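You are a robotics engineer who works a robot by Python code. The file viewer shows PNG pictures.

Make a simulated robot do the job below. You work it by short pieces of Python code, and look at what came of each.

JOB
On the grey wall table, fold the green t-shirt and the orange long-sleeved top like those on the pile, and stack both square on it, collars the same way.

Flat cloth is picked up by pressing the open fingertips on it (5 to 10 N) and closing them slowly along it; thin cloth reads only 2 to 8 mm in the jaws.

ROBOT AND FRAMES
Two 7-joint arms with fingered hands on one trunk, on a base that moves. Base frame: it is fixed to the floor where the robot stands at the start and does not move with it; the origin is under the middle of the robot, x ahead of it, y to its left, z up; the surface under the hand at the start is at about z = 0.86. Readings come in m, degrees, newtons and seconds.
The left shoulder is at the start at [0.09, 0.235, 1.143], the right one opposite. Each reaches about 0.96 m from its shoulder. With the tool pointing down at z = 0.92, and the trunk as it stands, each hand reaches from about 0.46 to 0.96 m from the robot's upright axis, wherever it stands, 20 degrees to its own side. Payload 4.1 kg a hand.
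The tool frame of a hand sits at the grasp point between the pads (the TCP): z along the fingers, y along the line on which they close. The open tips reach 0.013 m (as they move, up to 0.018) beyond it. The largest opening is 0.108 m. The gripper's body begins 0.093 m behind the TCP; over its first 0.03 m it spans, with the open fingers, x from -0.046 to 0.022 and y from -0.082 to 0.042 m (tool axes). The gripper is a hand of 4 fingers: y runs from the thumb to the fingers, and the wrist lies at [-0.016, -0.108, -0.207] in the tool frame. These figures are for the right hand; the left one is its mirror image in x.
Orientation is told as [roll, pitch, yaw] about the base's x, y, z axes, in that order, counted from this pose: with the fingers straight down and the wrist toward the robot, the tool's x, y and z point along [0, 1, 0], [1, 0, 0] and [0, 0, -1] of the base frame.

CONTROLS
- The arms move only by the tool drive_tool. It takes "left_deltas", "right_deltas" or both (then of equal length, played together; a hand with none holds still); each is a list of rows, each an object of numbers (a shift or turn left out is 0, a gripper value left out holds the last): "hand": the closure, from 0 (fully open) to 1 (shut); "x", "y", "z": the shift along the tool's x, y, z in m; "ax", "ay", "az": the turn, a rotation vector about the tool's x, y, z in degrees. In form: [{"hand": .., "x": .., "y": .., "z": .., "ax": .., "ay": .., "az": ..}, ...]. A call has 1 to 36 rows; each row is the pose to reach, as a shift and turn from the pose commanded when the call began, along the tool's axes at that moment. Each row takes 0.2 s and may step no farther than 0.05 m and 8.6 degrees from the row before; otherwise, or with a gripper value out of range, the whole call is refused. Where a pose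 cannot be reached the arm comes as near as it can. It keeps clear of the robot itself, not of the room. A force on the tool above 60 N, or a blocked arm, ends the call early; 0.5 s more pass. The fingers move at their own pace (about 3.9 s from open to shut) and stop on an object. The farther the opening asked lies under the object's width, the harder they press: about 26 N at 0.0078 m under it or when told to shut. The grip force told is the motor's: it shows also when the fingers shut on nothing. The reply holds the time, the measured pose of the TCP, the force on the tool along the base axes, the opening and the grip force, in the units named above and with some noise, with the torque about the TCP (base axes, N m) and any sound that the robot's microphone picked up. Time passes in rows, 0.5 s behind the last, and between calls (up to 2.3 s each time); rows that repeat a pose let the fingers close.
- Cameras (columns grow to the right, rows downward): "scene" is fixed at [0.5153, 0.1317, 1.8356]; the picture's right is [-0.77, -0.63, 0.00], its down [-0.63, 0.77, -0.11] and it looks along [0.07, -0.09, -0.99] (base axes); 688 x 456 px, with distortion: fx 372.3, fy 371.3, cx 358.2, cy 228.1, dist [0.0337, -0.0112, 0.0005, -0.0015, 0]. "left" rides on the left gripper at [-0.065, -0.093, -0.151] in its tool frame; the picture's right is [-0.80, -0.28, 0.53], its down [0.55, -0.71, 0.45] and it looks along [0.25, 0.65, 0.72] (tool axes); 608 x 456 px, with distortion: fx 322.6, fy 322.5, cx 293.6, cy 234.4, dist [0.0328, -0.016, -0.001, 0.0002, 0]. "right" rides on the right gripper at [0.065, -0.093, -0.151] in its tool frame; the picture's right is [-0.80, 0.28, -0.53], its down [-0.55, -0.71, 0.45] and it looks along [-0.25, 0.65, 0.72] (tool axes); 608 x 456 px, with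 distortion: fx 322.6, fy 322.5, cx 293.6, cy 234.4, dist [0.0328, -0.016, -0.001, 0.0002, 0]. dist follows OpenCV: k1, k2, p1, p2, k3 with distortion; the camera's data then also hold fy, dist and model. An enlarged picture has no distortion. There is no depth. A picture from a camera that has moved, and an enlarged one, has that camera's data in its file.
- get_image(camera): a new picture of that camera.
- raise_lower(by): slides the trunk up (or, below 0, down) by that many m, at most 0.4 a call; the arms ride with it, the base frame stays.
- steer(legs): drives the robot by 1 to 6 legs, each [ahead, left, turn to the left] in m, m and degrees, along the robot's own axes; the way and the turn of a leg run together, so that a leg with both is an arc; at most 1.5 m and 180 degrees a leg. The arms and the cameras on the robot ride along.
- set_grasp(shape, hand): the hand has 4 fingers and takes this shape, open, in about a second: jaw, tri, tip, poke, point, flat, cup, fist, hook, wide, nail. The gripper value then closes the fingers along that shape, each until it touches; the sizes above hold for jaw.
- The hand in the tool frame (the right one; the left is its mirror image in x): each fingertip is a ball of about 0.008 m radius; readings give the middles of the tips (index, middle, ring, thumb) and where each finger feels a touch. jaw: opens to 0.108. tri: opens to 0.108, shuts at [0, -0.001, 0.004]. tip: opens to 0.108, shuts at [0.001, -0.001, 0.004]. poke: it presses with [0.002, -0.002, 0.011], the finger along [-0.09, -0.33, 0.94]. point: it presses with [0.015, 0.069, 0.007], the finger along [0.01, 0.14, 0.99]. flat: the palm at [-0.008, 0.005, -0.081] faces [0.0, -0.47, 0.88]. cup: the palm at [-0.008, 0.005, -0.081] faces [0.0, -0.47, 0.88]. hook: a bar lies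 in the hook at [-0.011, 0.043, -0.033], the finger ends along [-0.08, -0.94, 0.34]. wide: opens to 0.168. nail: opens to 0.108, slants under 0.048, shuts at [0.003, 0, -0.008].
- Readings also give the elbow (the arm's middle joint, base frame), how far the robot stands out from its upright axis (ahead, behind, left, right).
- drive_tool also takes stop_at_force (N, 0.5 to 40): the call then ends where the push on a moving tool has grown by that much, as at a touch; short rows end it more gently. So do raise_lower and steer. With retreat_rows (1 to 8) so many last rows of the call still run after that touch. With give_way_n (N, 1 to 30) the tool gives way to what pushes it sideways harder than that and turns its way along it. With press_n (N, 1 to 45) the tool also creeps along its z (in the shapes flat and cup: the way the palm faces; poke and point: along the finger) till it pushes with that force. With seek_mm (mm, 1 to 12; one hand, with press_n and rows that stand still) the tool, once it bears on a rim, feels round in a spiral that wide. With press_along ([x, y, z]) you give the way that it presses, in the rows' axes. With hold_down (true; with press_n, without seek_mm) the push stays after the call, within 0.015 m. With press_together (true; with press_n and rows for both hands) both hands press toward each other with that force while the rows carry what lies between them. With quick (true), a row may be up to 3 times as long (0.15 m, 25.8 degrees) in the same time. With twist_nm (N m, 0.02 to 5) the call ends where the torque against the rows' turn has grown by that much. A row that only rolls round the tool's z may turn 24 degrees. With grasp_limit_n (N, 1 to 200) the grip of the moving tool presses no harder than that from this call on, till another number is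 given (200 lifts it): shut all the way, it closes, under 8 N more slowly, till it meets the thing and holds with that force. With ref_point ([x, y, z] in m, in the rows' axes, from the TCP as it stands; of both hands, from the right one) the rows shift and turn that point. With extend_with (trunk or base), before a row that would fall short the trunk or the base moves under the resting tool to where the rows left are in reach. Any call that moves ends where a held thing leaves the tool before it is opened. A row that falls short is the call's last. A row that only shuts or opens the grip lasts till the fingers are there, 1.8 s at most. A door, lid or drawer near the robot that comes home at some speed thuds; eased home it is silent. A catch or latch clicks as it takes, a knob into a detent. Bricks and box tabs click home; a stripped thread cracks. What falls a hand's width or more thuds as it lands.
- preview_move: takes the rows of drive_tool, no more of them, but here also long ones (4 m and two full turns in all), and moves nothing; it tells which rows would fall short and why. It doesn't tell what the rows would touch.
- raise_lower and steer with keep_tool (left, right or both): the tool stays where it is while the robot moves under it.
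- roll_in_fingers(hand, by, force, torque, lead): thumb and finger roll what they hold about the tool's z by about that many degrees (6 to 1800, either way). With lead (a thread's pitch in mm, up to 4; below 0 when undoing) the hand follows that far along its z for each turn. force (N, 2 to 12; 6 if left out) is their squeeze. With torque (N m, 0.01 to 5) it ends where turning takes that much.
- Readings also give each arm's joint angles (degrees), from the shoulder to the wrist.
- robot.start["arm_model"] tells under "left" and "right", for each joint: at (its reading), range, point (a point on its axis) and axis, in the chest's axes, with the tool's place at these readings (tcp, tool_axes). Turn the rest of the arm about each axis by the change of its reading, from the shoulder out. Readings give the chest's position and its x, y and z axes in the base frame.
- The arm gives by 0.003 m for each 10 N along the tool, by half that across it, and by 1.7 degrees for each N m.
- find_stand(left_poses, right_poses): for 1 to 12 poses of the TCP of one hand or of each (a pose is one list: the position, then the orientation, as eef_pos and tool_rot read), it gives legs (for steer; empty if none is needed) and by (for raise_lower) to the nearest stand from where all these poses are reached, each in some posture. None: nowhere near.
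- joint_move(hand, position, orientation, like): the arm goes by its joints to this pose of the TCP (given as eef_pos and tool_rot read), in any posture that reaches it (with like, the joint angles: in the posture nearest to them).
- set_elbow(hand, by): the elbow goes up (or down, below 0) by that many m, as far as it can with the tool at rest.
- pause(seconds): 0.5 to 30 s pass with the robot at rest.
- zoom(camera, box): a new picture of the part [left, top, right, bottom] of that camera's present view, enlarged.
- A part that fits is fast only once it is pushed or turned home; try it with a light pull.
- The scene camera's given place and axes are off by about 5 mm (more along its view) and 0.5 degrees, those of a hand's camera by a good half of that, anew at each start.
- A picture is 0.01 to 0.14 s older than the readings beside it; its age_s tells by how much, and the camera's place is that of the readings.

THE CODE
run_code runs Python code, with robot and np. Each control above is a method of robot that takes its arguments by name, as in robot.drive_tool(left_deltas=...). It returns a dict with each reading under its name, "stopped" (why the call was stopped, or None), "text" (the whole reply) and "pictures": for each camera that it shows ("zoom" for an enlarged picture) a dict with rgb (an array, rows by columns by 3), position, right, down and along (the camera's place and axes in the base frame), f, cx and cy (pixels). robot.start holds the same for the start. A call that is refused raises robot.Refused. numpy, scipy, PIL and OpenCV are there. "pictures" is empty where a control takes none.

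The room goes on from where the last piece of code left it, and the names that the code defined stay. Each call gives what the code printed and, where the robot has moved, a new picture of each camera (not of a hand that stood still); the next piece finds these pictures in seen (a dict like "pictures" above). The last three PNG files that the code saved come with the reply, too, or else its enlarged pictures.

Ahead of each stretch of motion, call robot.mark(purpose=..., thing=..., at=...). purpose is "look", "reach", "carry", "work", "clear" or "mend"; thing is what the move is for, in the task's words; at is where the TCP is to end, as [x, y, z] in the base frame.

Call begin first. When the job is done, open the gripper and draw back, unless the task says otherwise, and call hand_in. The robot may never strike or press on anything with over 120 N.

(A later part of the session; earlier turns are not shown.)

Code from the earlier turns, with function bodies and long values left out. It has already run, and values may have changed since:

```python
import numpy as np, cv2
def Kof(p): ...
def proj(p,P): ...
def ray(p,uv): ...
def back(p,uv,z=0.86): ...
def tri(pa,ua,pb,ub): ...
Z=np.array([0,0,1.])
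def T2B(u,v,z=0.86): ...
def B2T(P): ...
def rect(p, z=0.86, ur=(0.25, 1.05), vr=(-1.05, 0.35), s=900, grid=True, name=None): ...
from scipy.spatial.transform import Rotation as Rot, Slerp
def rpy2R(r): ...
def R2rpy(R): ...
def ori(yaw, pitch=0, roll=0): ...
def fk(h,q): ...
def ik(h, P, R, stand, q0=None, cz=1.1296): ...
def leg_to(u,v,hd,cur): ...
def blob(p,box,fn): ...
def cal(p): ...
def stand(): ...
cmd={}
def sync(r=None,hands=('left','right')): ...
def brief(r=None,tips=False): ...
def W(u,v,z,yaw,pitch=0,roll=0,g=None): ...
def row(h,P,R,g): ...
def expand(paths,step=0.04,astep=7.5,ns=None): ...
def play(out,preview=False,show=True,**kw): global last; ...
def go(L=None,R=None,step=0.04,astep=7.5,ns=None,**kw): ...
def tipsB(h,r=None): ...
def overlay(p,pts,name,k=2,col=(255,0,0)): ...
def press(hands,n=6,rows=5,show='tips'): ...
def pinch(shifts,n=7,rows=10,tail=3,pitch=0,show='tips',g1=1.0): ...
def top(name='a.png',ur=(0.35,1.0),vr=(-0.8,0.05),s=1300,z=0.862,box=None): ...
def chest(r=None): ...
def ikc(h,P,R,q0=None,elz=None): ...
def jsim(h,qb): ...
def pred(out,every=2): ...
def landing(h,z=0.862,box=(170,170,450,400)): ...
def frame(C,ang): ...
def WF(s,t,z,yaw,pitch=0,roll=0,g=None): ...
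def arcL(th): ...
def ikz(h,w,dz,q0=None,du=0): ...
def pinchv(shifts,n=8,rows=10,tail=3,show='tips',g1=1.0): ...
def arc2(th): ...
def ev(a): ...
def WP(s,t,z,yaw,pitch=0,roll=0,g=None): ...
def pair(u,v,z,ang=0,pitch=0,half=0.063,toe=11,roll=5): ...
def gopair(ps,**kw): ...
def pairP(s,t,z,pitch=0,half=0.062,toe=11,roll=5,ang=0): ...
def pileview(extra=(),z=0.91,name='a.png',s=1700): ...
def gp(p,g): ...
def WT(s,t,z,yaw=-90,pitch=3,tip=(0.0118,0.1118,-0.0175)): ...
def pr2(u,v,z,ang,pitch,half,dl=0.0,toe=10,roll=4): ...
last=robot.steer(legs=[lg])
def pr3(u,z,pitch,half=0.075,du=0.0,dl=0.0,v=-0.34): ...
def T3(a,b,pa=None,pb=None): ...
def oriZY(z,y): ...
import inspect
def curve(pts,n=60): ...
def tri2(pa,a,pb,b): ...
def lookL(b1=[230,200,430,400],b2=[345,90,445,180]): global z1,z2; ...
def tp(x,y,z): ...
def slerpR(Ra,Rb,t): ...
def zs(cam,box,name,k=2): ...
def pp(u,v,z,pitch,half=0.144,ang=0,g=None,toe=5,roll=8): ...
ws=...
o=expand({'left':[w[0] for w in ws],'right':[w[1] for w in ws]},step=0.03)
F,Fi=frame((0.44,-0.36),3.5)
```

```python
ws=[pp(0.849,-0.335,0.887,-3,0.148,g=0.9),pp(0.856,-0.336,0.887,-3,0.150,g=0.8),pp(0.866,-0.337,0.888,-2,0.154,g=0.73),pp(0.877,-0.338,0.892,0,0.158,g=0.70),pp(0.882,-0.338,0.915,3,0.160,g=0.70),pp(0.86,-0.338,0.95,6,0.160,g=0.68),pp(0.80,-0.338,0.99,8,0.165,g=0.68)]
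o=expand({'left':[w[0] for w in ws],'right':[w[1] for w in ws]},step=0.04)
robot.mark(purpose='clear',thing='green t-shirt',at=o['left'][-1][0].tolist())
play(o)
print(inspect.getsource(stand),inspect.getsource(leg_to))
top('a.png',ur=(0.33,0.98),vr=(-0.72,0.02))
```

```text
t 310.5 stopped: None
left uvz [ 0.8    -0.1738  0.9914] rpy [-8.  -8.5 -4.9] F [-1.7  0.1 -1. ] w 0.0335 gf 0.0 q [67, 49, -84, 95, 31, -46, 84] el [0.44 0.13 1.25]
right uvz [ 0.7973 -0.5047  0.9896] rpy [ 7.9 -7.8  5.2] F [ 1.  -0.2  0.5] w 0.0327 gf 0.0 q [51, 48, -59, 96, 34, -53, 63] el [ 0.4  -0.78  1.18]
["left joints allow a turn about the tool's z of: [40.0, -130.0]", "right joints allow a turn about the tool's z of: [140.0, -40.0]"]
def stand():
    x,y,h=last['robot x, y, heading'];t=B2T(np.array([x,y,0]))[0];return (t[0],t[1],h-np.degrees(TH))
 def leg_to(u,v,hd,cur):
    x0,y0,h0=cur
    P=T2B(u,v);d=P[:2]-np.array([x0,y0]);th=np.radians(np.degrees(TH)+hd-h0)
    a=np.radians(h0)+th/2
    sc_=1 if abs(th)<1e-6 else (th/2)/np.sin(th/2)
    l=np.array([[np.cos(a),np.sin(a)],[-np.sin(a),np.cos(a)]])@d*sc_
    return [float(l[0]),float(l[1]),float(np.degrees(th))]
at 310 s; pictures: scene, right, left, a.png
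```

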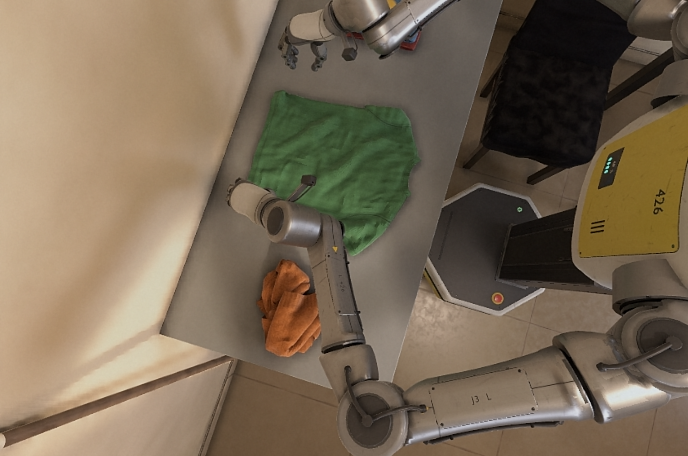

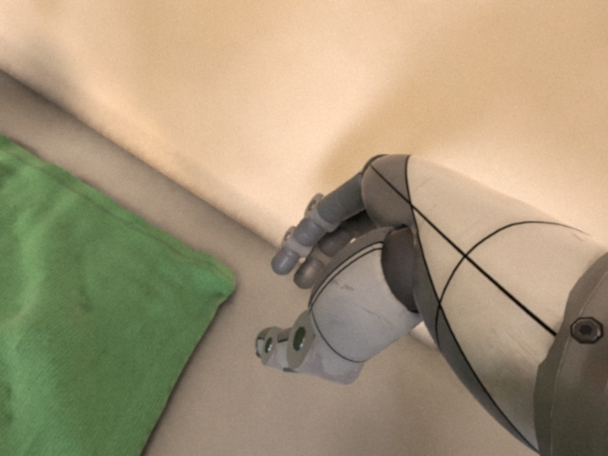

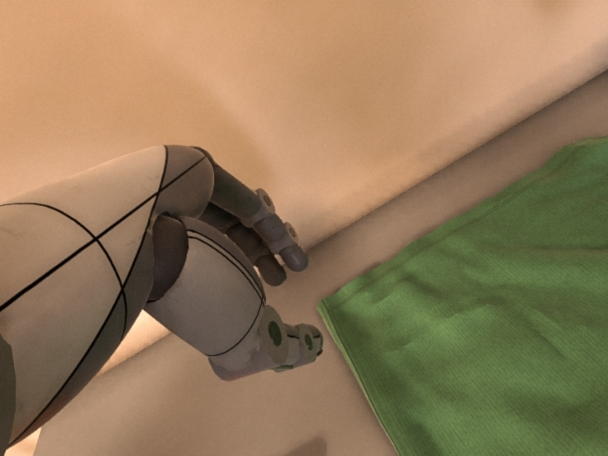

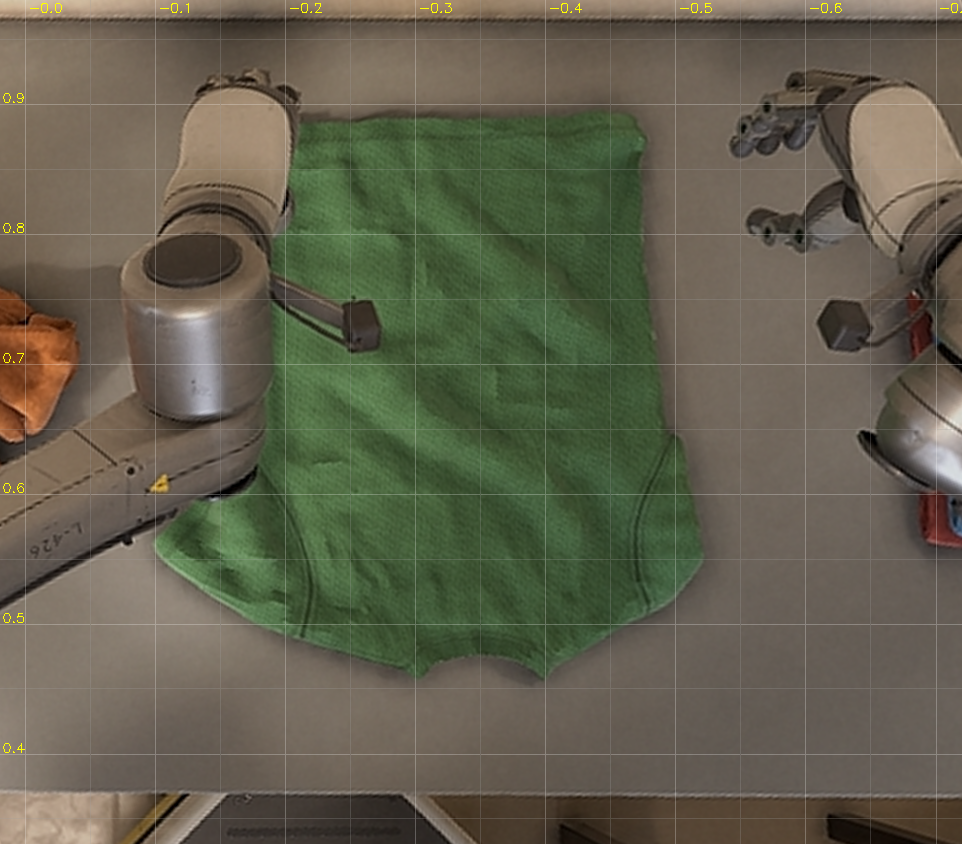

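```python
print(B2T(back(seen['left'],[(318,308),(350,380),(396,452),(450,250),(570,145)],0.863)).round(3))
print(B2T(back(seen['right'],[(236,280),(222,262),(218,308),(180,380),(142,452),(100,195),(0,137)],0.863)).round(3))
print(last['chest position'],last['trunk travel left (down, up)'],stand())
za=zs('right',[130,210,300,340],'z1.png',1.5)
```

```text
[[ 0.884 -0.161  0.863]
 [ 0.805 -0.16   0.863]
 [ 0.746 -0.168  0.863]
 [ 0.863 -0.298  0.863]
 [ 0.896 -0.453  0.863]]
[[ 0.885 -0.474  0.863]
 [ 0.895 -0.452  0.863]
 [ 0.847 -0.474  0.863]
 [ 0.777 -0.479  0.863]
 [ 0.729 -0.483  0.863]
 [ 0.887 -0.317  0.863]
 [ 0.884 -0.215  0.863]]
[0.1569, -0.2782, 1.3092] [-0.816, 0.124] (np.float64(0.03862269057768769), np.float64(-0.31855413632935325), np.float64(0.40000000000000213))
at 310 s; pictures: z1.png
```

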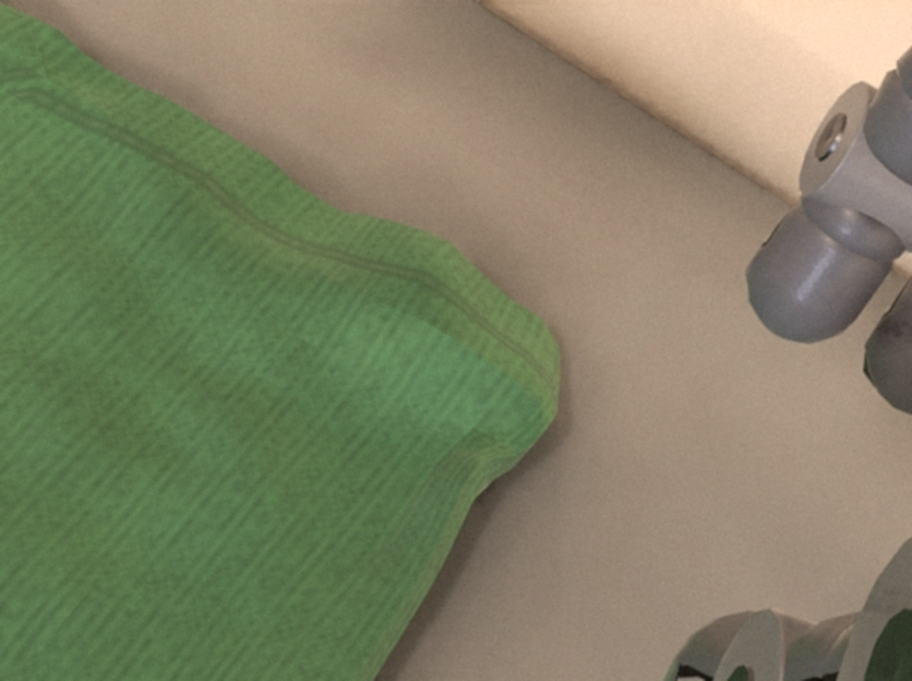

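```python
import contextlib
@contextlib.contextmanager
def virt(u,v,hd,dz):
    global last
    keep=last;s=stand();c,Rb=chest()
    Rz=Rot.from_euler('z',hd-s[2],degrees=True).as_matrix()
    c2=T2B(u,v,0)+Rz@(c-T2B(s[0],s[1],0))+dz*Z
    f=dict(last);f['chest position']=c2.tolist();f['chest axes']=(Rz@Rb).T.tolist();last=f
    try: yield
    finally: last=keep
def chain(h,ws,n=4,pr=True,q=None):
    Pa,Ra=cmd[h];res=[]
    if q is None:
        q=np.array(last[h+'_joint angles'],float)
    for k,(P,R,_) in enumerate(ws):
        for t in np.linspace(0,1,n+1)[1:]:
            q,e,er,el=ikc(h,Pa+(P-Pa)*t,slerpR(Ra,R,t),q0=q)
        Pa,Ra=P,R;res.append((q,e,er,el))
        if pr: print(h,B2T(P)[0].round(3),q.round(0),round(e,3),round(er,1),el.round(2))
    return res
F,Fi=frame((0.46,-0.349),4.0)
for p in [(0.885,-0.474),(0.884,-0.161),(0.555,-0.522),(0.645,-0.505),(0.515,-0.50),(0.56,-0.10),(0.49,-0.212),(0.51,-0.473),(0.65,-0.492)]: print(p,np.round(Fi(p),3))
Lw=[WF(0.395,-0.135,0.88,-70,3),WF(0.395,-0.04,0.895,-86,0),WF(0.10,0.22,0.88,-90,2),WF(0.10,-0.04,0.90,-86,-20)]
Rw=[WF(0.09,-0.155,0.88,94,2),WF(0.09,-0.02,0.90,94,-10),WF(0.405,0.135,0.88,78,3),WF(0.405,0.04,0.895,94,0)]
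for st in [(0.085,-0.325,0,-0.12),(0.085,-0.325,0,-0.18)]:
    print(st)
    with virt(*st):
        chain('left',Lw);chain('right',Rw)
```

```text
(0.885, -0.474) [ 0.415 -0.154]
(0.884, -0.161) [0.436 0.158]
(0.555, -0.522) [ 0.083 -0.179]
(0.645, -0.505) [ 0.174 -0.169]
(0.515, -0.5) [ 0.044 -0.154]
(0.56, -0.1) [0.117 0.241]
(0.49, -0.212) [0.039 0.135]
(0.51, -0.473) [ 0.041 -0.127]
(0.65, -0.492) [ 0.18  -0.156]
(0.085, -0.325, 0, -0.12)
left [ 0.863 -0.456  0.88 ] [ 81.   6. -66.  36.  98. -50. -34.] 0.0 0.0 [ 0.54 -0.18  1.14]
left [ 0.857 -0.361  0.895] [ 80.  14. -62.  38. 104. -66. -55.] 0.0 0.0 [ 0.55 -0.12  1.15]
left [ 0.544 -0.123  0.88 ] [ 50.  76. -63. 131.  97. -46. -33.] 0.0 0.0 [0.35 0.25 1.16]
left [ 0.563 -0.382  0.9  ] [ 74.  30. -74. 117.  74. -74.  15.] 0.0 0.0 [ 0.54 -0.01  1.13]
right [ 0.561 -0.497  0.88 ] [ 51.  70. -61. 128.  98. -51. -35.] 0.0 0.0 [ 0.38 -0.88  1.14]
right [ 0.551 -0.363  0.9  ] [ 65.  48. -69. 129.  78. -65.  -3.] 0.0 0.0 [ 0.48 -0.76  1.12]
right [ 0.855 -0.186  0.88 ] [ 83.  -2. -49.  21.  91. -60. -52.] 0.001 0.3 [ 0.53 -0.42  1.14]
right [ 0.861 -0.281  0.895] [ 82.   5. -43.  21.  91. -75. -71.] 0.005 1.7 [ 0.54 -0.47  1.15]
(0.085, -0.325, 0, -0.18)
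left [ 0.863 -0.456  0.88 ] [ 85.  11. -67.  44.  97. -53. -27.] 0.0 0.0 [ 0.55 -0.15  1.11]
left [ 0.857 -0.361  0.895] [ 84.  18. -61.  44. 105. -68. -50.] 0.0 0.0 [ 0.56 -0.1   1.12]
left [ 0.544 -0.123  0.88 ] [ 55.  79. -59. 134. 105. -50. -31.] 0.0 0.0 [0.34 0.25 1.14]
left [ 0.563 -0.382  0.9  ] [ 82.  33. -72. 119.  82. -74.  16.] 0.0 0.0 [ 0.55 -0.01  1.13]
right [ 0.561 -0.497  0.88 ] [ 52.  71. -52. 130. 103. -58. -32.] 0.0 0.0 [ 0.37 -0.88  1.1 ]
right [ 0.551 -0.363  0.9  ] [ 68.  49. -62. 130.  85. -70.  -2.] 0.0 0.0 [ 0.49 -0.76  1.09]
right [ 0.855 -0.186  0.88 ] [ 84.   6. -54.  36.  93. -62. -41.] 0.0 0.0 [ 0.54 -0.47  1.1 ]
right [ 0.861 -0.281  0.895] [ 87.   6. -40.  21.  91. -80. -68.] 0.002 0.8 [ 0.55 -0.47  1.12]
at 310 s; pictures: none, as the robot has not moved
```

```python
robot.mark(purpose='reach',thing='green t-shirt',at=WF(0.395,-0.132,0.88,0)[0].tolist())
last=robot.raise_lower(by=-0.17,keep_tool='both');sync()
last=robot.steer(legs=[leg_to(0.085,-0.322,2,last['robot x, y, heading'])]);sync();brief();print(stand())
L=[WF(0.39,-0.05,0.97,-45,5,0,0.67),WF(0.393,-0.128,0.915,-68,3,0,0.67)]
R=[WF(0.18,-0.17,0.98,60,5,0,0.68),WF(0.095,-0.156,0.92,94,2,0,0.68)]
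o=expand({'left':L,'right':R});pred(o,4);play(o,preview=True)
```

```text
t 315.1 stopped: None
left uvz [ 0.8418 -0.1563  0.9909] rpy [-8.  -8.2 -3.6] F [ 0.3  0.2 -1.8] w 0.0335 gf 0.1 q [83, 57, -82, 103, 52, -53, 77] el [0.47 0.15 1.19]
right uvz [ 0.8483 -0.4879  0.9897] rpy [ 7.9 -7.6  6.9] F [ 0.2 -0.9 -0.8] w 0.0328 gf 0.0 q [65, 56, -56, 103, 50, -65, 61] el [ 0.48 -0.79  1.11]
(np.float64(0.07876370231323537), np.float64(-0.3211462738346999), np.float64(1.9000000000000021))
left 0 [ 0.843 -0.183  0.988] [ 84.  54. -83. 100.  54. -51.  72.] 0.0 [0.48 0.13 1.19]
left 4 [ 0.848 -0.291  0.978] [ 88.  42. -84.  91.  65. -44.  50.] 0.0 [0.52 0.06 1.19]
left 8 [ 0.854 -0.387  0.959] [ 89.  27. -79.  74.  82. -44.  18.] 0.0 [ 0.55 -0.04  1.17]
left 12 [ 0.861 -0.449  0.915] [ 87.  10. -66.  45.  97. -54. -24.] 0.0 [ 0.54 -0.15  1.13]
right 0 [ 0.824 -0.49   0.988] [ 64.  59. -55. 107.  54. -62.  55.] 0.0 [ 0.47 -0.8   1.11]
right 4 [ 0.725 -0.499  0.984] [ 59.  70. -52. 121.  71. -54.  30.] 0.0 [ 0.41 -0.86  1.13]
right 8 [ 0.634 -0.504  0.968] [ 55.  77. -47. 129.  93. -53.  -2.] 0.0 [ 0.37 -0.88  1.14]
right 12 [ 0.566 -0.498  0.92 ] [ 51.  74. -46. 131. 107. -60. -31.] 0.0 [ 0.38 -0.88  1.12]
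13 rows; every row is in reach
left fingertips at the last pose, as now bent (base frame): [[0.979, -0.112, 0.912], [0.991, -0.099, 0.912], [1.004, -0.086, 0.916], [0.951, -0.067, 0.911]]
right fingertips at the last pose, as now bent (base frame): [[0.694, -0.226, 0.916], [0.71, -0.218, 0.916], [0.726, -0.209, 0.92], [0.726, -0.266, 0.916]]
at 315 s; pictures: scene, right, left
```

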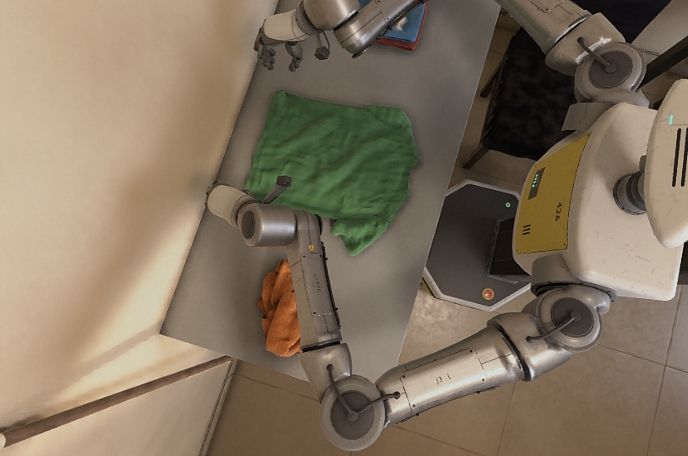

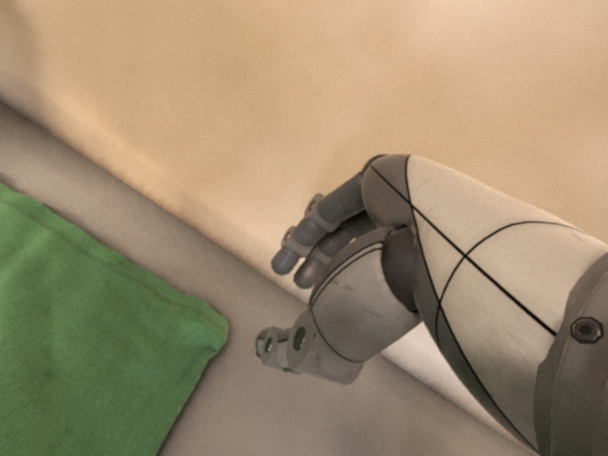

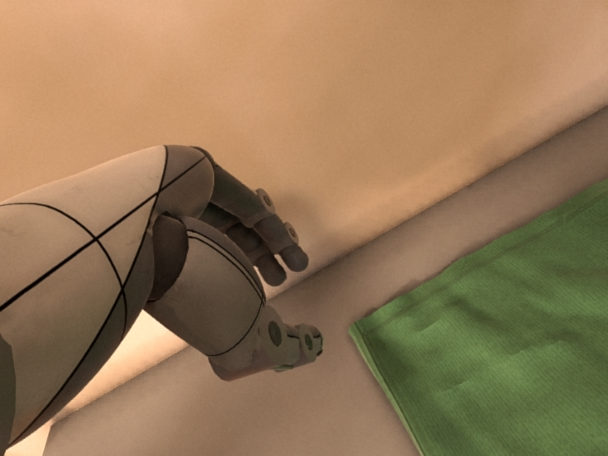

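```python
L=[WF(0.39,-0.05,0.97,-48,5,0,0.67),WF(0.394,-0.125,0.91,-74,3,0,0.67),WF(0.394,-0.125,0.881,-74,2,0,0.67)]
R=[WF(0.18,-0.17,0.98,60,5,0,0.68),WF(0.088,-0.155,0.92,96,2,0,0.68),WF(0.088,-0.155,0.886,96,2,0,0.68)]
o=expand({'left':L,'right':R})
play(o)
za=zs('left',[200,200,400,400],'z1.png',1.5);zb=zs('right',[200,200,400,400],'z2.png',1.5)
```

```text
t 319.3 stopped: None
left uvz [ 0.8656 -0.4483  0.8798] rpy [ -0.3  -2.1 -74.1] F [ 0.  -0.2  1.1] w 0.0354 gf 0.0 q [89, 1, -65, 23, 107, -58, -46] el [ 0.53 -0.21  1.13]
right uvz [ 0.5598 -0.4976  0.8855] rpy [ 0.2 -2.1 95.9] F [ 0.  -1.3  0.1] w 0.0328 gf 0.2 q [52, 75, -54, 131, 105, -55, -34] el [ 0.38 -0.88  1.12]
["left joints allow a turn about the tool's z of: [0.0, 0.0]", "right joints allow a turn about the tool's z of: [40.0, -180.0]"]
at 319 s; pictures: scene, right, left, z1.png, z2.png
```

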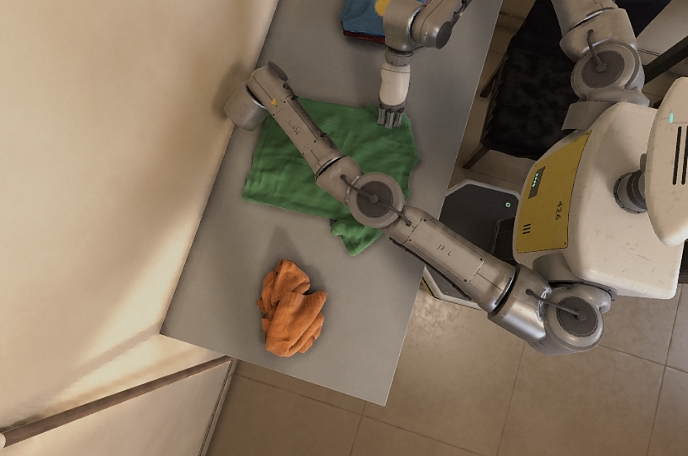

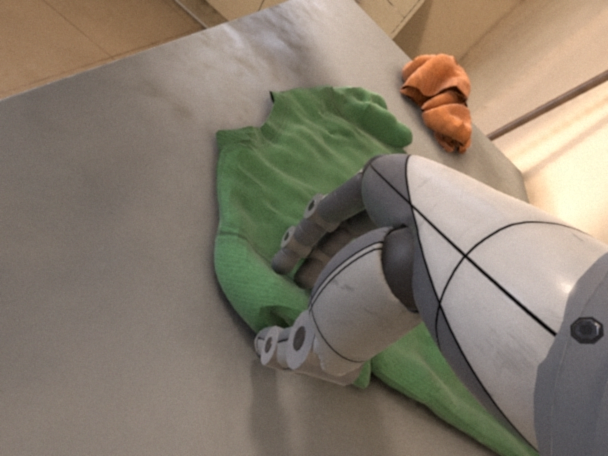

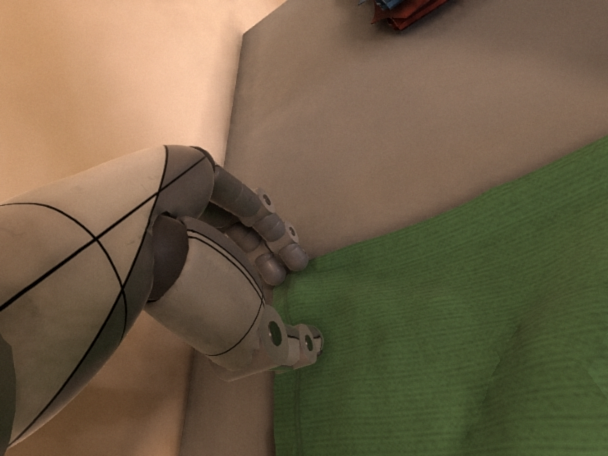

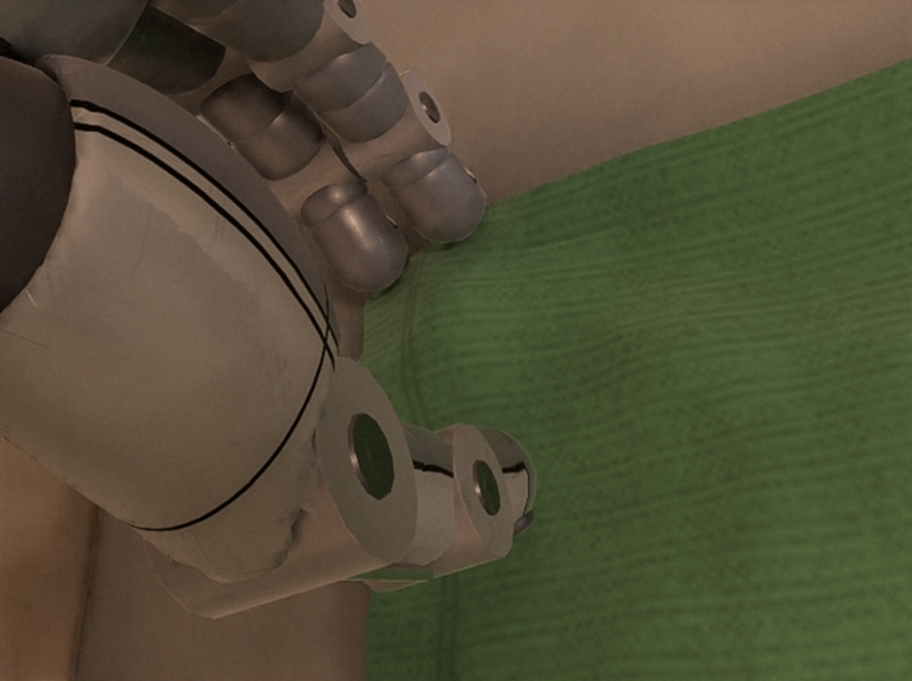

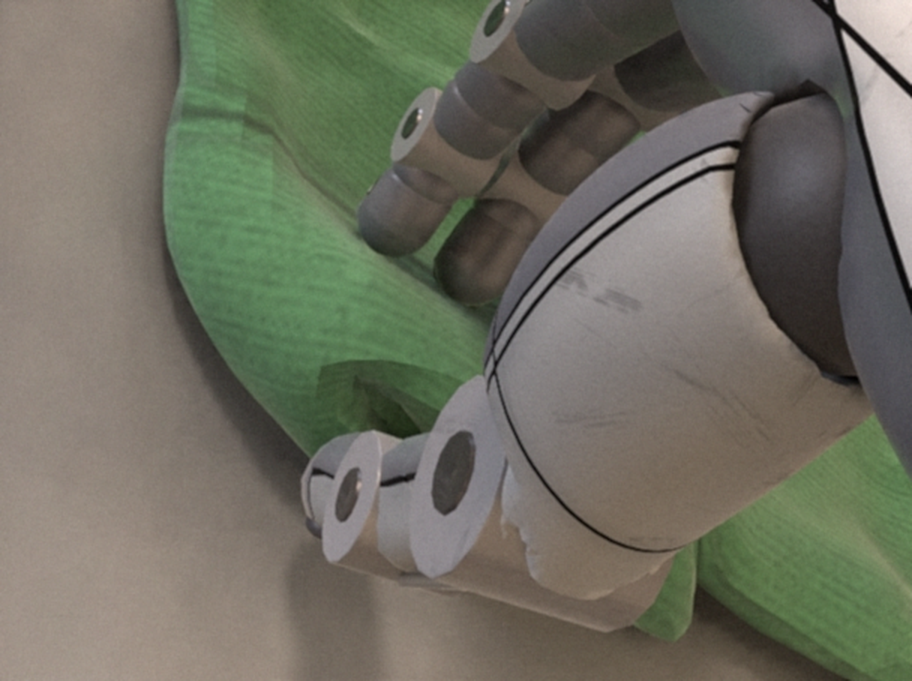

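```python
robot.mark(purpose='work',thing='green t-shirt',at=cmd['left'][0].tolist())
press(('left','right'),7,5)
pinch({'left':-0.021,'right':0.015},n=8,rows=10)
za=zs('left',[200,200,400,400],'z1.png',1.5);zb=zs('right',[200,200,400,400],'z2.png',1.5)
```

```text
t 320.9 stopped: None
left uvz [ 0.8652 -0.4483  0.8745] rpy [ -0.1  -2.  -74. ] F [-0.4 -1.3  4.2] w 0.0362 gf 0.0 q [89, 0, -62, 21, 104, -59, -47] el [ 0.53 -0.21  1.13]
   tips [[-0.0093, 0.0247, 0.004], [0.0091, 0.0257, 0.0048], [0.0276, 0.026, 0.0001], [0.0024, -0.0254, 0.003]] {}
right uvz [ 0.5598 -0.4976  0.8771] rpy [ 0.1 -2.1 95.9] F [ 1.  -0.3  1.5] w 0.0328 gf 0.1 q [51, 74, -54, 131, 104, -55, -35] el [ 0.38 -0.88  1.12]
   tips [[0.0086, 0.0246, 0.0042], [-0.0094, 0.0246, 0.0042], [-0.0266, 0.0257, 0.0], [-0.0011, -0.0252, 0.0031]] {}
["left joints allow a turn about the tool's z of: [0.0, 0.0]", "right joints allow a turn about the tool's z of: [40.0, -180.0]"]
t 324.0 stopped: None
left uvz [ 0.8566 -0.4283  0.8726] rpy [ -0.2  -2.3 -74.2] F [-1.1 -4.3  8.2] w 0.0069 gf 26.1 q [85, 10, -69, 42, 105, -54, -36] el [ 0.54 -0.14  1.12]
   tips [[-0.0068, 0.013, 0.0046], [0.0107, 0.0084, 0.0029], [0.0268, 0.006, 0.0], [-0.0032, 0.0002, -0.0013]] {}
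right uvz [ 0.559  -0.4821  0.8729] rpy [ 0.  -2.2 95.8] F [ 1.8 -2.5  7.6] w 0.01 gf 25.7 q [52, 72, -55, 131, 101, -54, -32] el [ 0.39 -0.87  1.11]
   tips [[0.0085, 0.0116, 0.003], [-0.01, 0.0128, 0.0016], [-0.027, 0.0087, -0.0003], [0.0022, -0.0027, 0.0]] {}
["left joints allow a turn about the tool's z of: [0.0, -110.0]", "right joints allow a turn about the tool's z of: [40.0, -180.0]"]
at 324 s; pictures: scene, right, left, z1.png, z2.png
```

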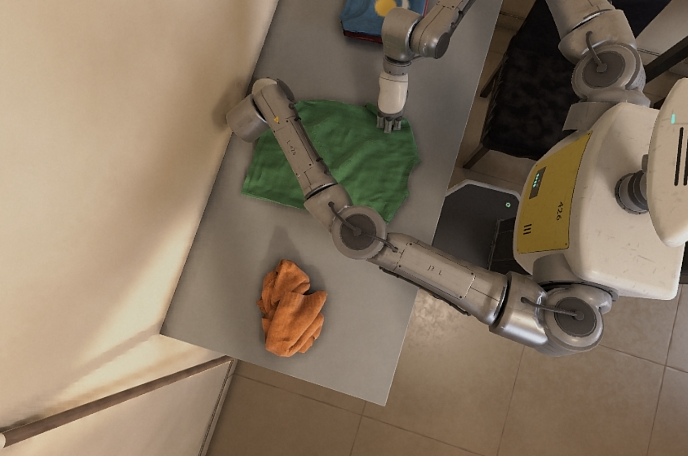

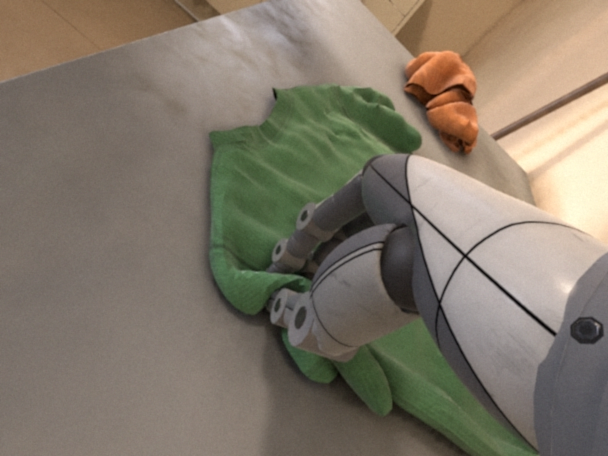

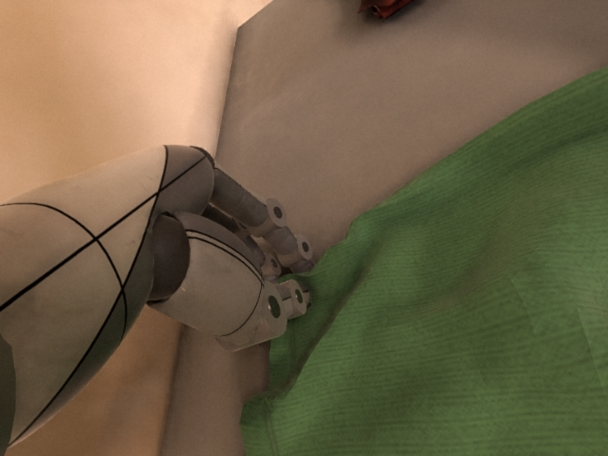

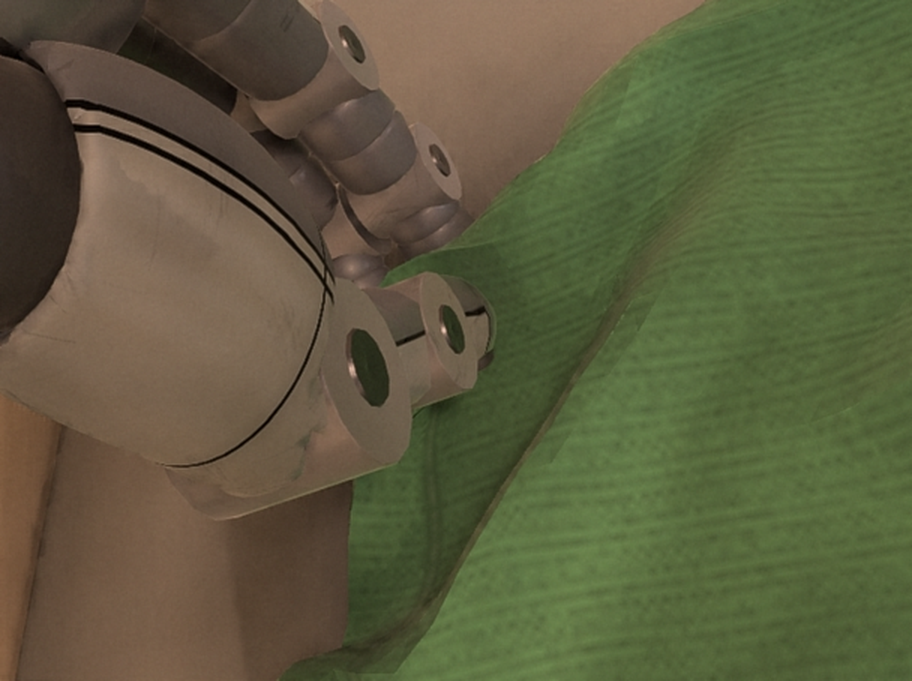

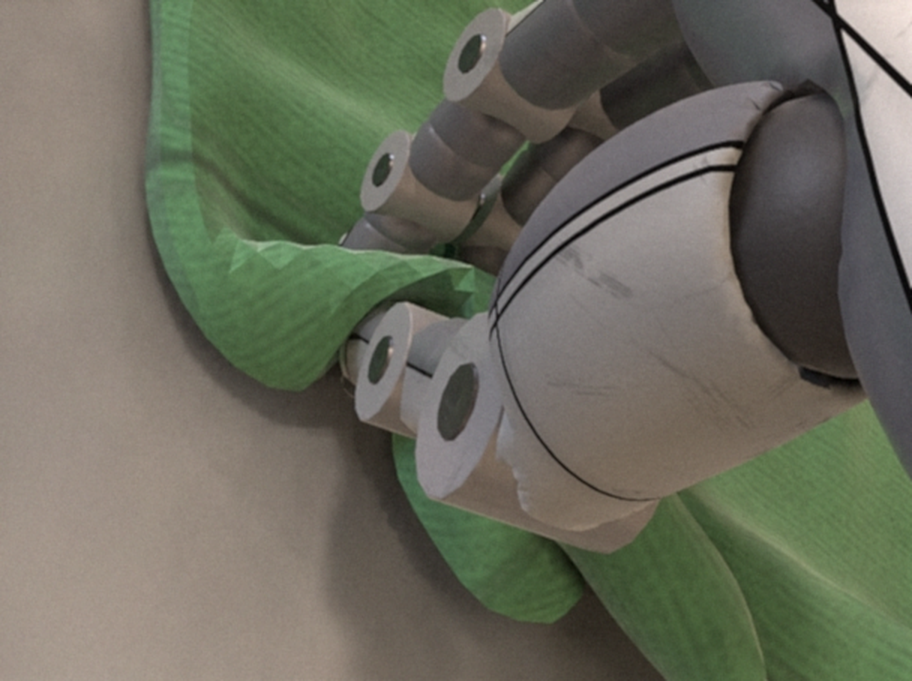

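```python
print(Fi(B2T(cmd['left'][0])[0]),Fi(B2T(cmd['right'][0])[0]))
L=[WF(0.391,-0.113,0.888,-74,2),WF(0.392,-0.110,0.905,-75,2),WF(0.393,-0.092,0.920,-78,0),WF(0.394,-0.068,0.919,-81,-2),WF(0.394,-0.050,0.907,-84,-4),WF(0.394,-0.040,0.893,-85,-5)]
R=[WF(0.089,-0.143,0.893,96,2),WF(0.089,-0.130,0.920,96,0),WF(0.089,-0.098,0.940,96,-4),WF(0.089,-0.060,0.938,96,-8),WF(0.089,-0.032,0.920,96,-12),WF(0.089,-0.018,0.900,96,-15)]
o=expand({'left':L,'right':R},step=0.022);pred(o,3)
robot.mark(purpose='work',thing='green t-shirt',at=L[-1][0].tolist())
play(o)
top('a.png',ur=(0.40,0.96),vr=(-0.62,-0.05))
```

```text
(np.float64(0.3901028111265967), np.float64(-0.10681923020712959)) (np.float64(0.08944502806855659), np.float64(-0.13966123816377674))
left 0 [ 0.858 -0.434  0.888] [ 87.   7. -68.  36. 105. -56. -38.] 0.0 [ 0.54 -0.16  1.13]
left 3 [ 0.859 -0.422  0.913] [ 89.   8. -66.  35. 107. -61. -41.] 0.0 [ 0.54 -0.16  1.14]
left 6 [ 0.858 -0.389  0.919] [ 90.   9. -65.  32. 107. -67. -48.] 0.0 [ 0.54 -0.16  1.15]
left 9 [ 0.856 -0.366  0.9  ] [ 89.   8. -64.  27. 107. -71. -55.] 0.0 [ 0.54 -0.16  1.14]
left 10 [ 0.856 -0.361  0.893] [ 89.   7. -64.  26. 107. -71. -56.] 0.0 [ 0.54 -0.16  1.14]
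right 0 [ 0.559 -0.485  0.893] [ 53.  73. -54. 131. 104. -56. -32.] 0.0 [ 0.38 -0.88  1.12]
right 3 [ 0.557 -0.457  0.93 ] [ 61.  70. -54. 133. 102. -61. -22.] 0.0 [ 0.42 -0.86  1.13]
right 6 [ 0.553 -0.403  0.938] [ 68.  60. -59. 133.  94. -66.  -9.] 0.0 [ 0.47 -0.8   1.13]
right 9 [ 0.551 -0.368  0.91 ] [ 70.  52. -65. 131.  87. -70.  -2.] 0.0 [ 0.5  -0.76  1.12]
right 10 [ 0.55  -0.361  0.9  ] [ 70.  50. -66. 131.  85. -71.  -1.] 0.0 [ 0.51 -0.75  1.11]
t 327.3 stopped: None
left uvz [ 0.8578 -0.3606  0.8893] rpy [  0.1   5.5 -84.6] F [-1.3 -1.1  0.8] w 0.0043 gf 26.2 q [87, 11, -65, 36, 105, -69, -50] el [ 0.54 -0.14  1.14]
right uvz [ 0.5492 -0.3604  0.8961] rpy [ 0.1 15.  96.1] F [ 0.6 -0.3  1. ] w 0.0036 gf 26.0 q [70, 50, -66, 132, 84, -72, 0] el [ 0.51 -0.75  1.11]
["left joints allow a turn about the tool's z of: [0.0, -140.0]", "right joints allow a turn about the tool's z of: [140.0, -110.0]"]
at 327 s; pictures: scene, right, left, a.png
```

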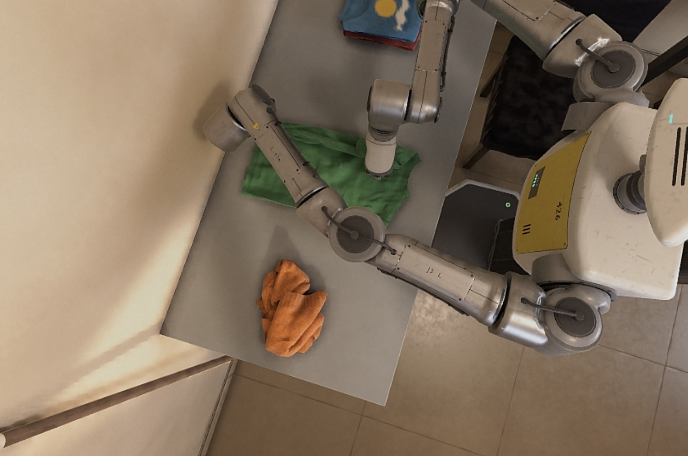

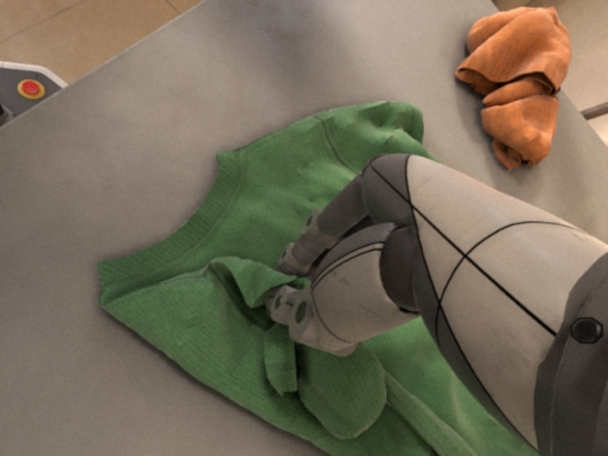

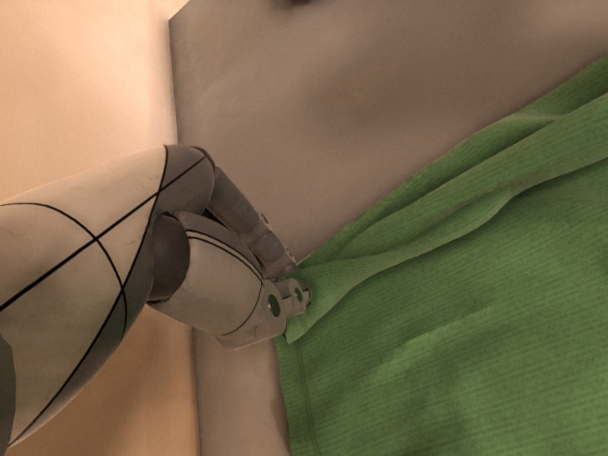

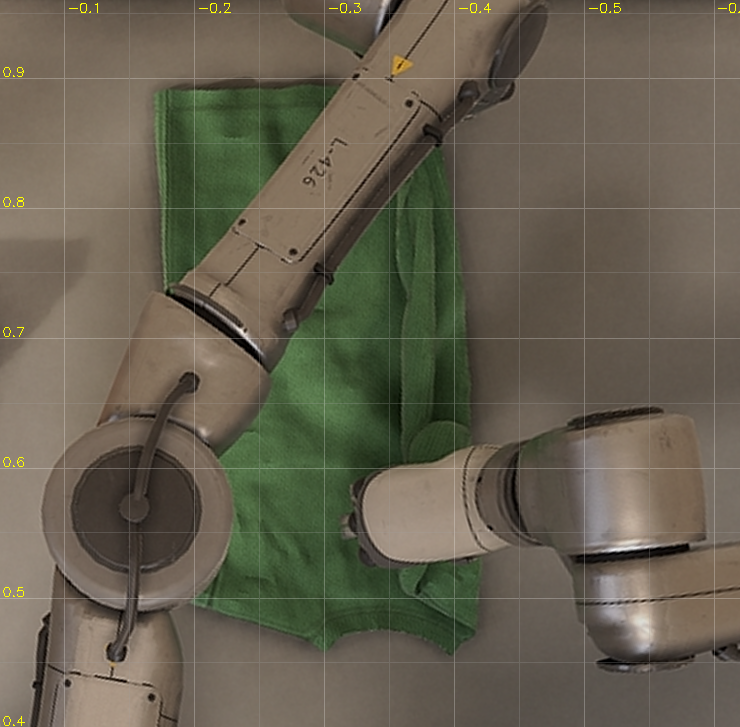

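```python
za=zs('left',[250,80,608,370],'z1.png',2);zb=zs('right',[80,200,460,456],'z2.png',2);zc=zs('scene',[270,105,430,190],'z3.png',2)
```

```text
at 328 s; pictures: z1.png, z2.png, z3.png
```

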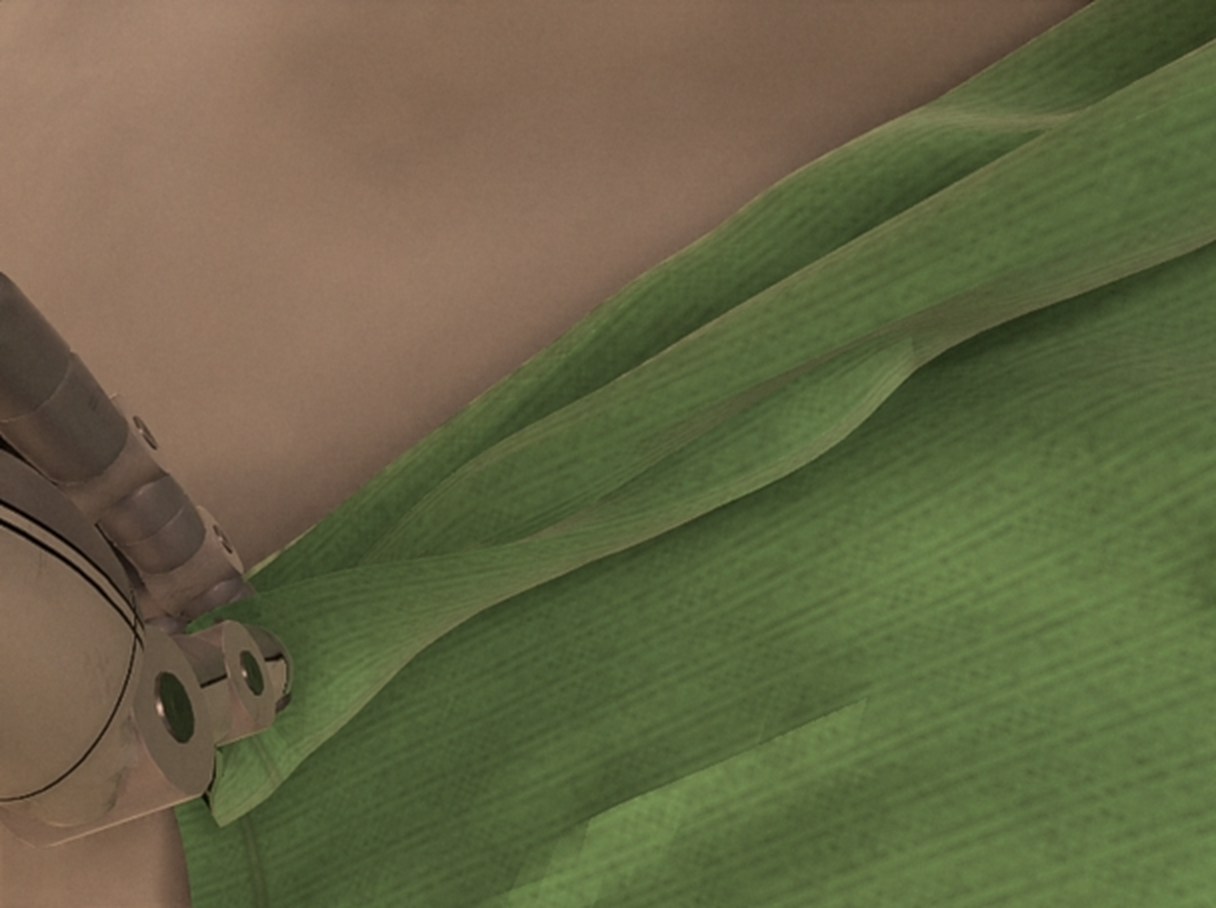

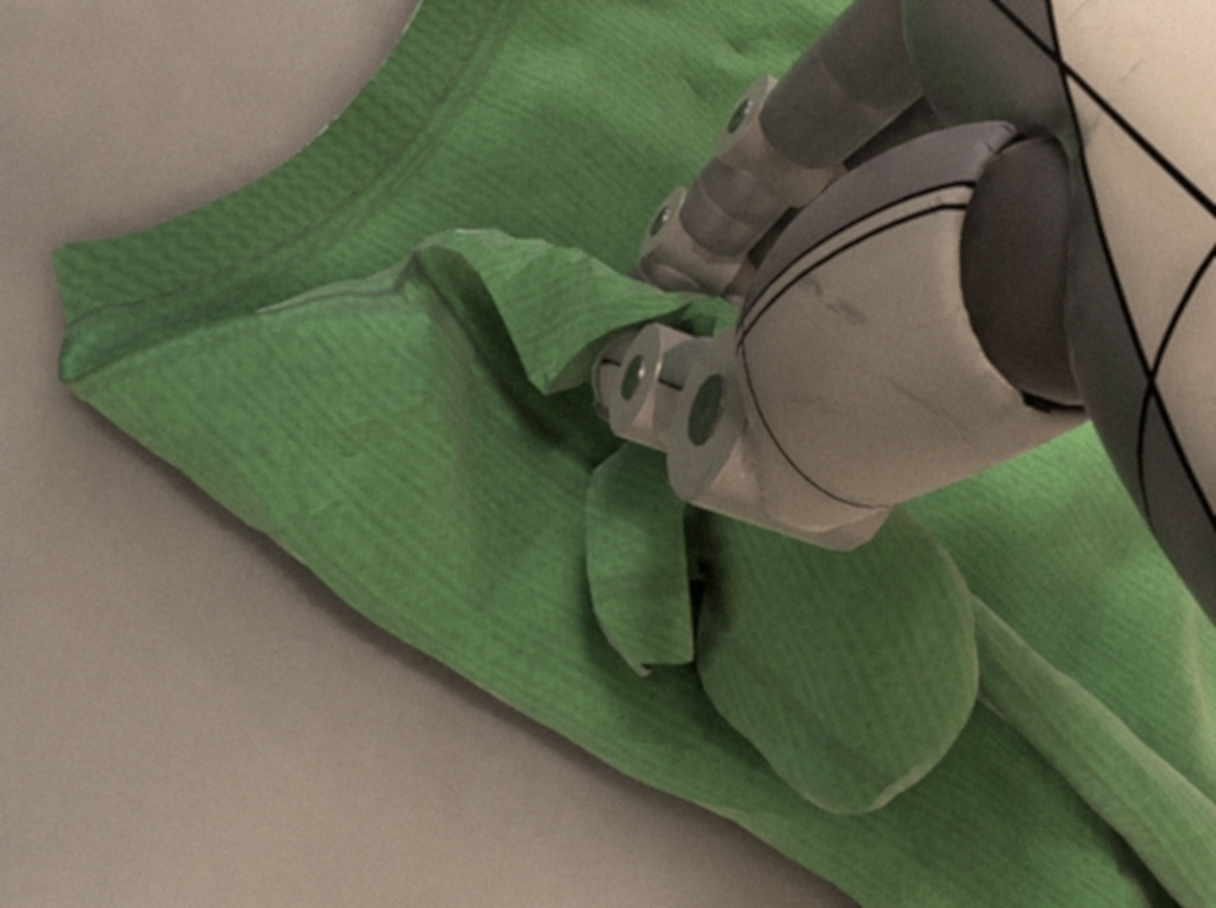

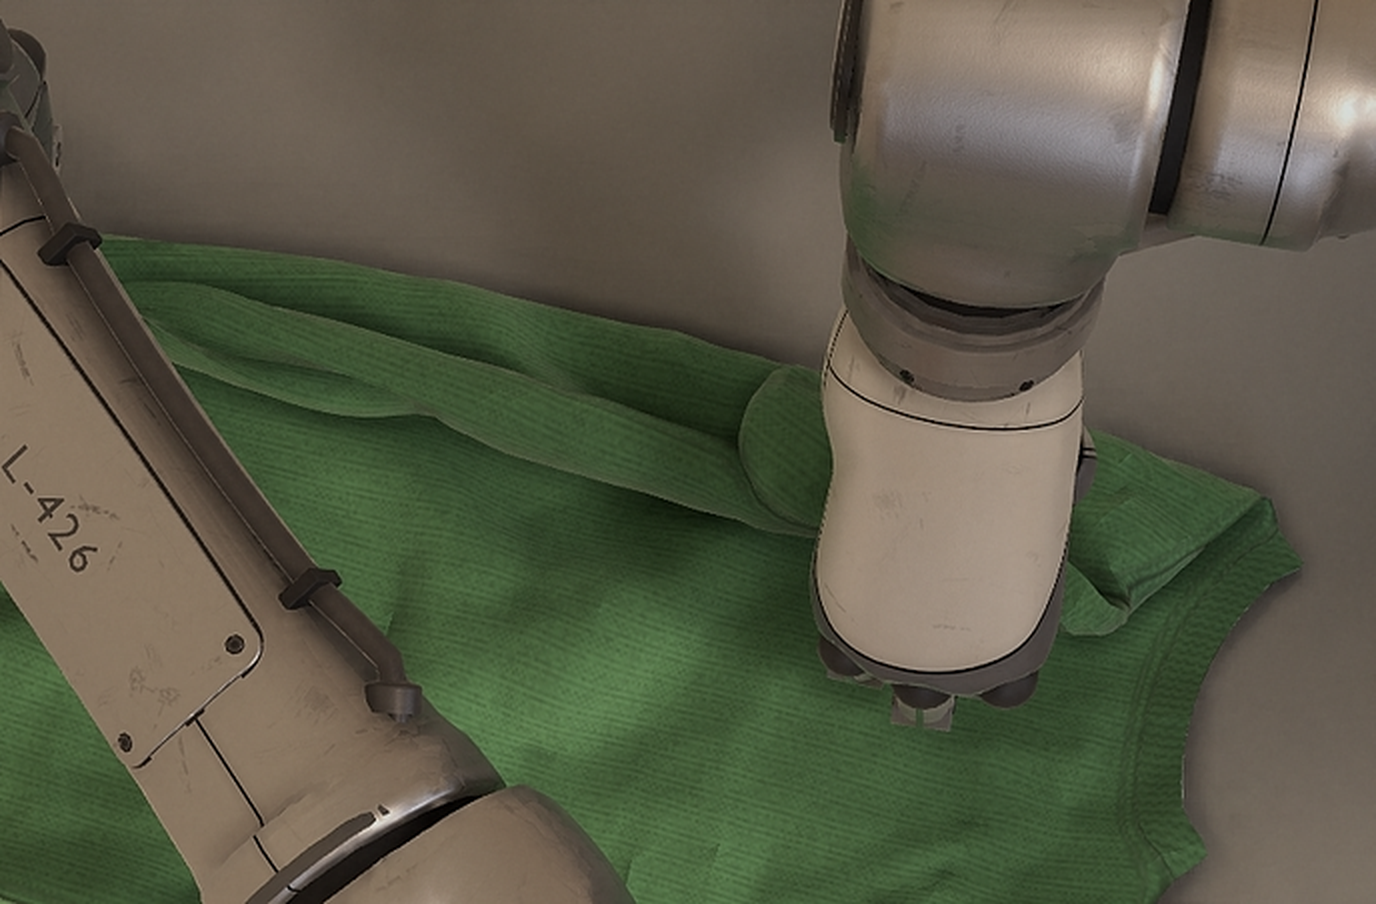

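```python
L=[WF(0.394,-0.048,0.915,-83,-3),WF(0.394,-0.070,0.938,-80,0),WF(0.394,-0.095,0.945,-77,3)]
R=[WF(0.089,-0.035,0.925,96,-15),WF(0.089,-0.07,0.948,96,-20),WF(0.089,-0.105,0.953,96,-25)]
o=expand({'left':L,'right':R},step=0.025);pred(o,3)
robot.mark(purpose='mend',thing='green t-shirt',at=L[-1][0].tolist())
play(o)
za=zs('left',[250,80,608,370],'z1.png',2);zb=zs('right',[80,200,460,456],'z2.png',2);zc=zs('scene',[260,85,430,190],'z3.png',2)
```

```text
left 0 [ 0.856 -0.365  0.904] [ 88.  11. -64.  35. 105. -69. -50.] 0.0 [ 0.55 -0.14  1.14]
left 3 [ 0.858 -0.391  0.938] [ 89.  13. -64.  40. 106. -66. -43.] 0.0 [ 0.55 -0.13  1.15]
left 5 [ 0.86  -0.416  0.945] [ 89.  13. -64.  42. 105. -61. -38.] 0.0 [ 0.55 -0.13  1.15]
right 0 [ 0.551 -0.369  0.913] [ 71.  51. -64. 132.  87. -72.  -1.] 0.0 [ 0.5  -0.75  1.12]
right 3 [ 0.554 -0.413  0.948] [ 74.  57. -62. 133.  94. -77.  -3.] 0.0 [ 0.49 -0.78  1.16]
right 5 [ 0.556 -0.448  0.953] [ 76.  60. -63. 134.  95. -81.  -5.] 0.0 [ 0.48 -0.79  1.17]
t 330.3 stopped: None
left uvz [ 0.8588 -0.4142  0.9418] rpy [  0.2  -2.5 -77. ] F [ 1.2 -2.8 -1.9] w 0.0044 gf 26.2 q [89, 15, -66, 47, 106, -60, -36] el [ 0.55 -0.12  1.16]
right uvz [ 0.5553 -0.4471  0.9493] rpy [ 0.  25.2 96.4] F [-0.6  1.1 -1.1] w 0.0037 gf 25.8 q [76, 60, -64, 134, 95, -80, -4] el [ 0.48 -0.79  1.17]
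["left joints allow a turn about the tool's z of: [0.0, -120.0]", "right joints allow a turn about the tool's z of: [30.0, -190.0]"]
at 330 s; pictures: scene, right, left, z1.png, z2.png, z3.png
```

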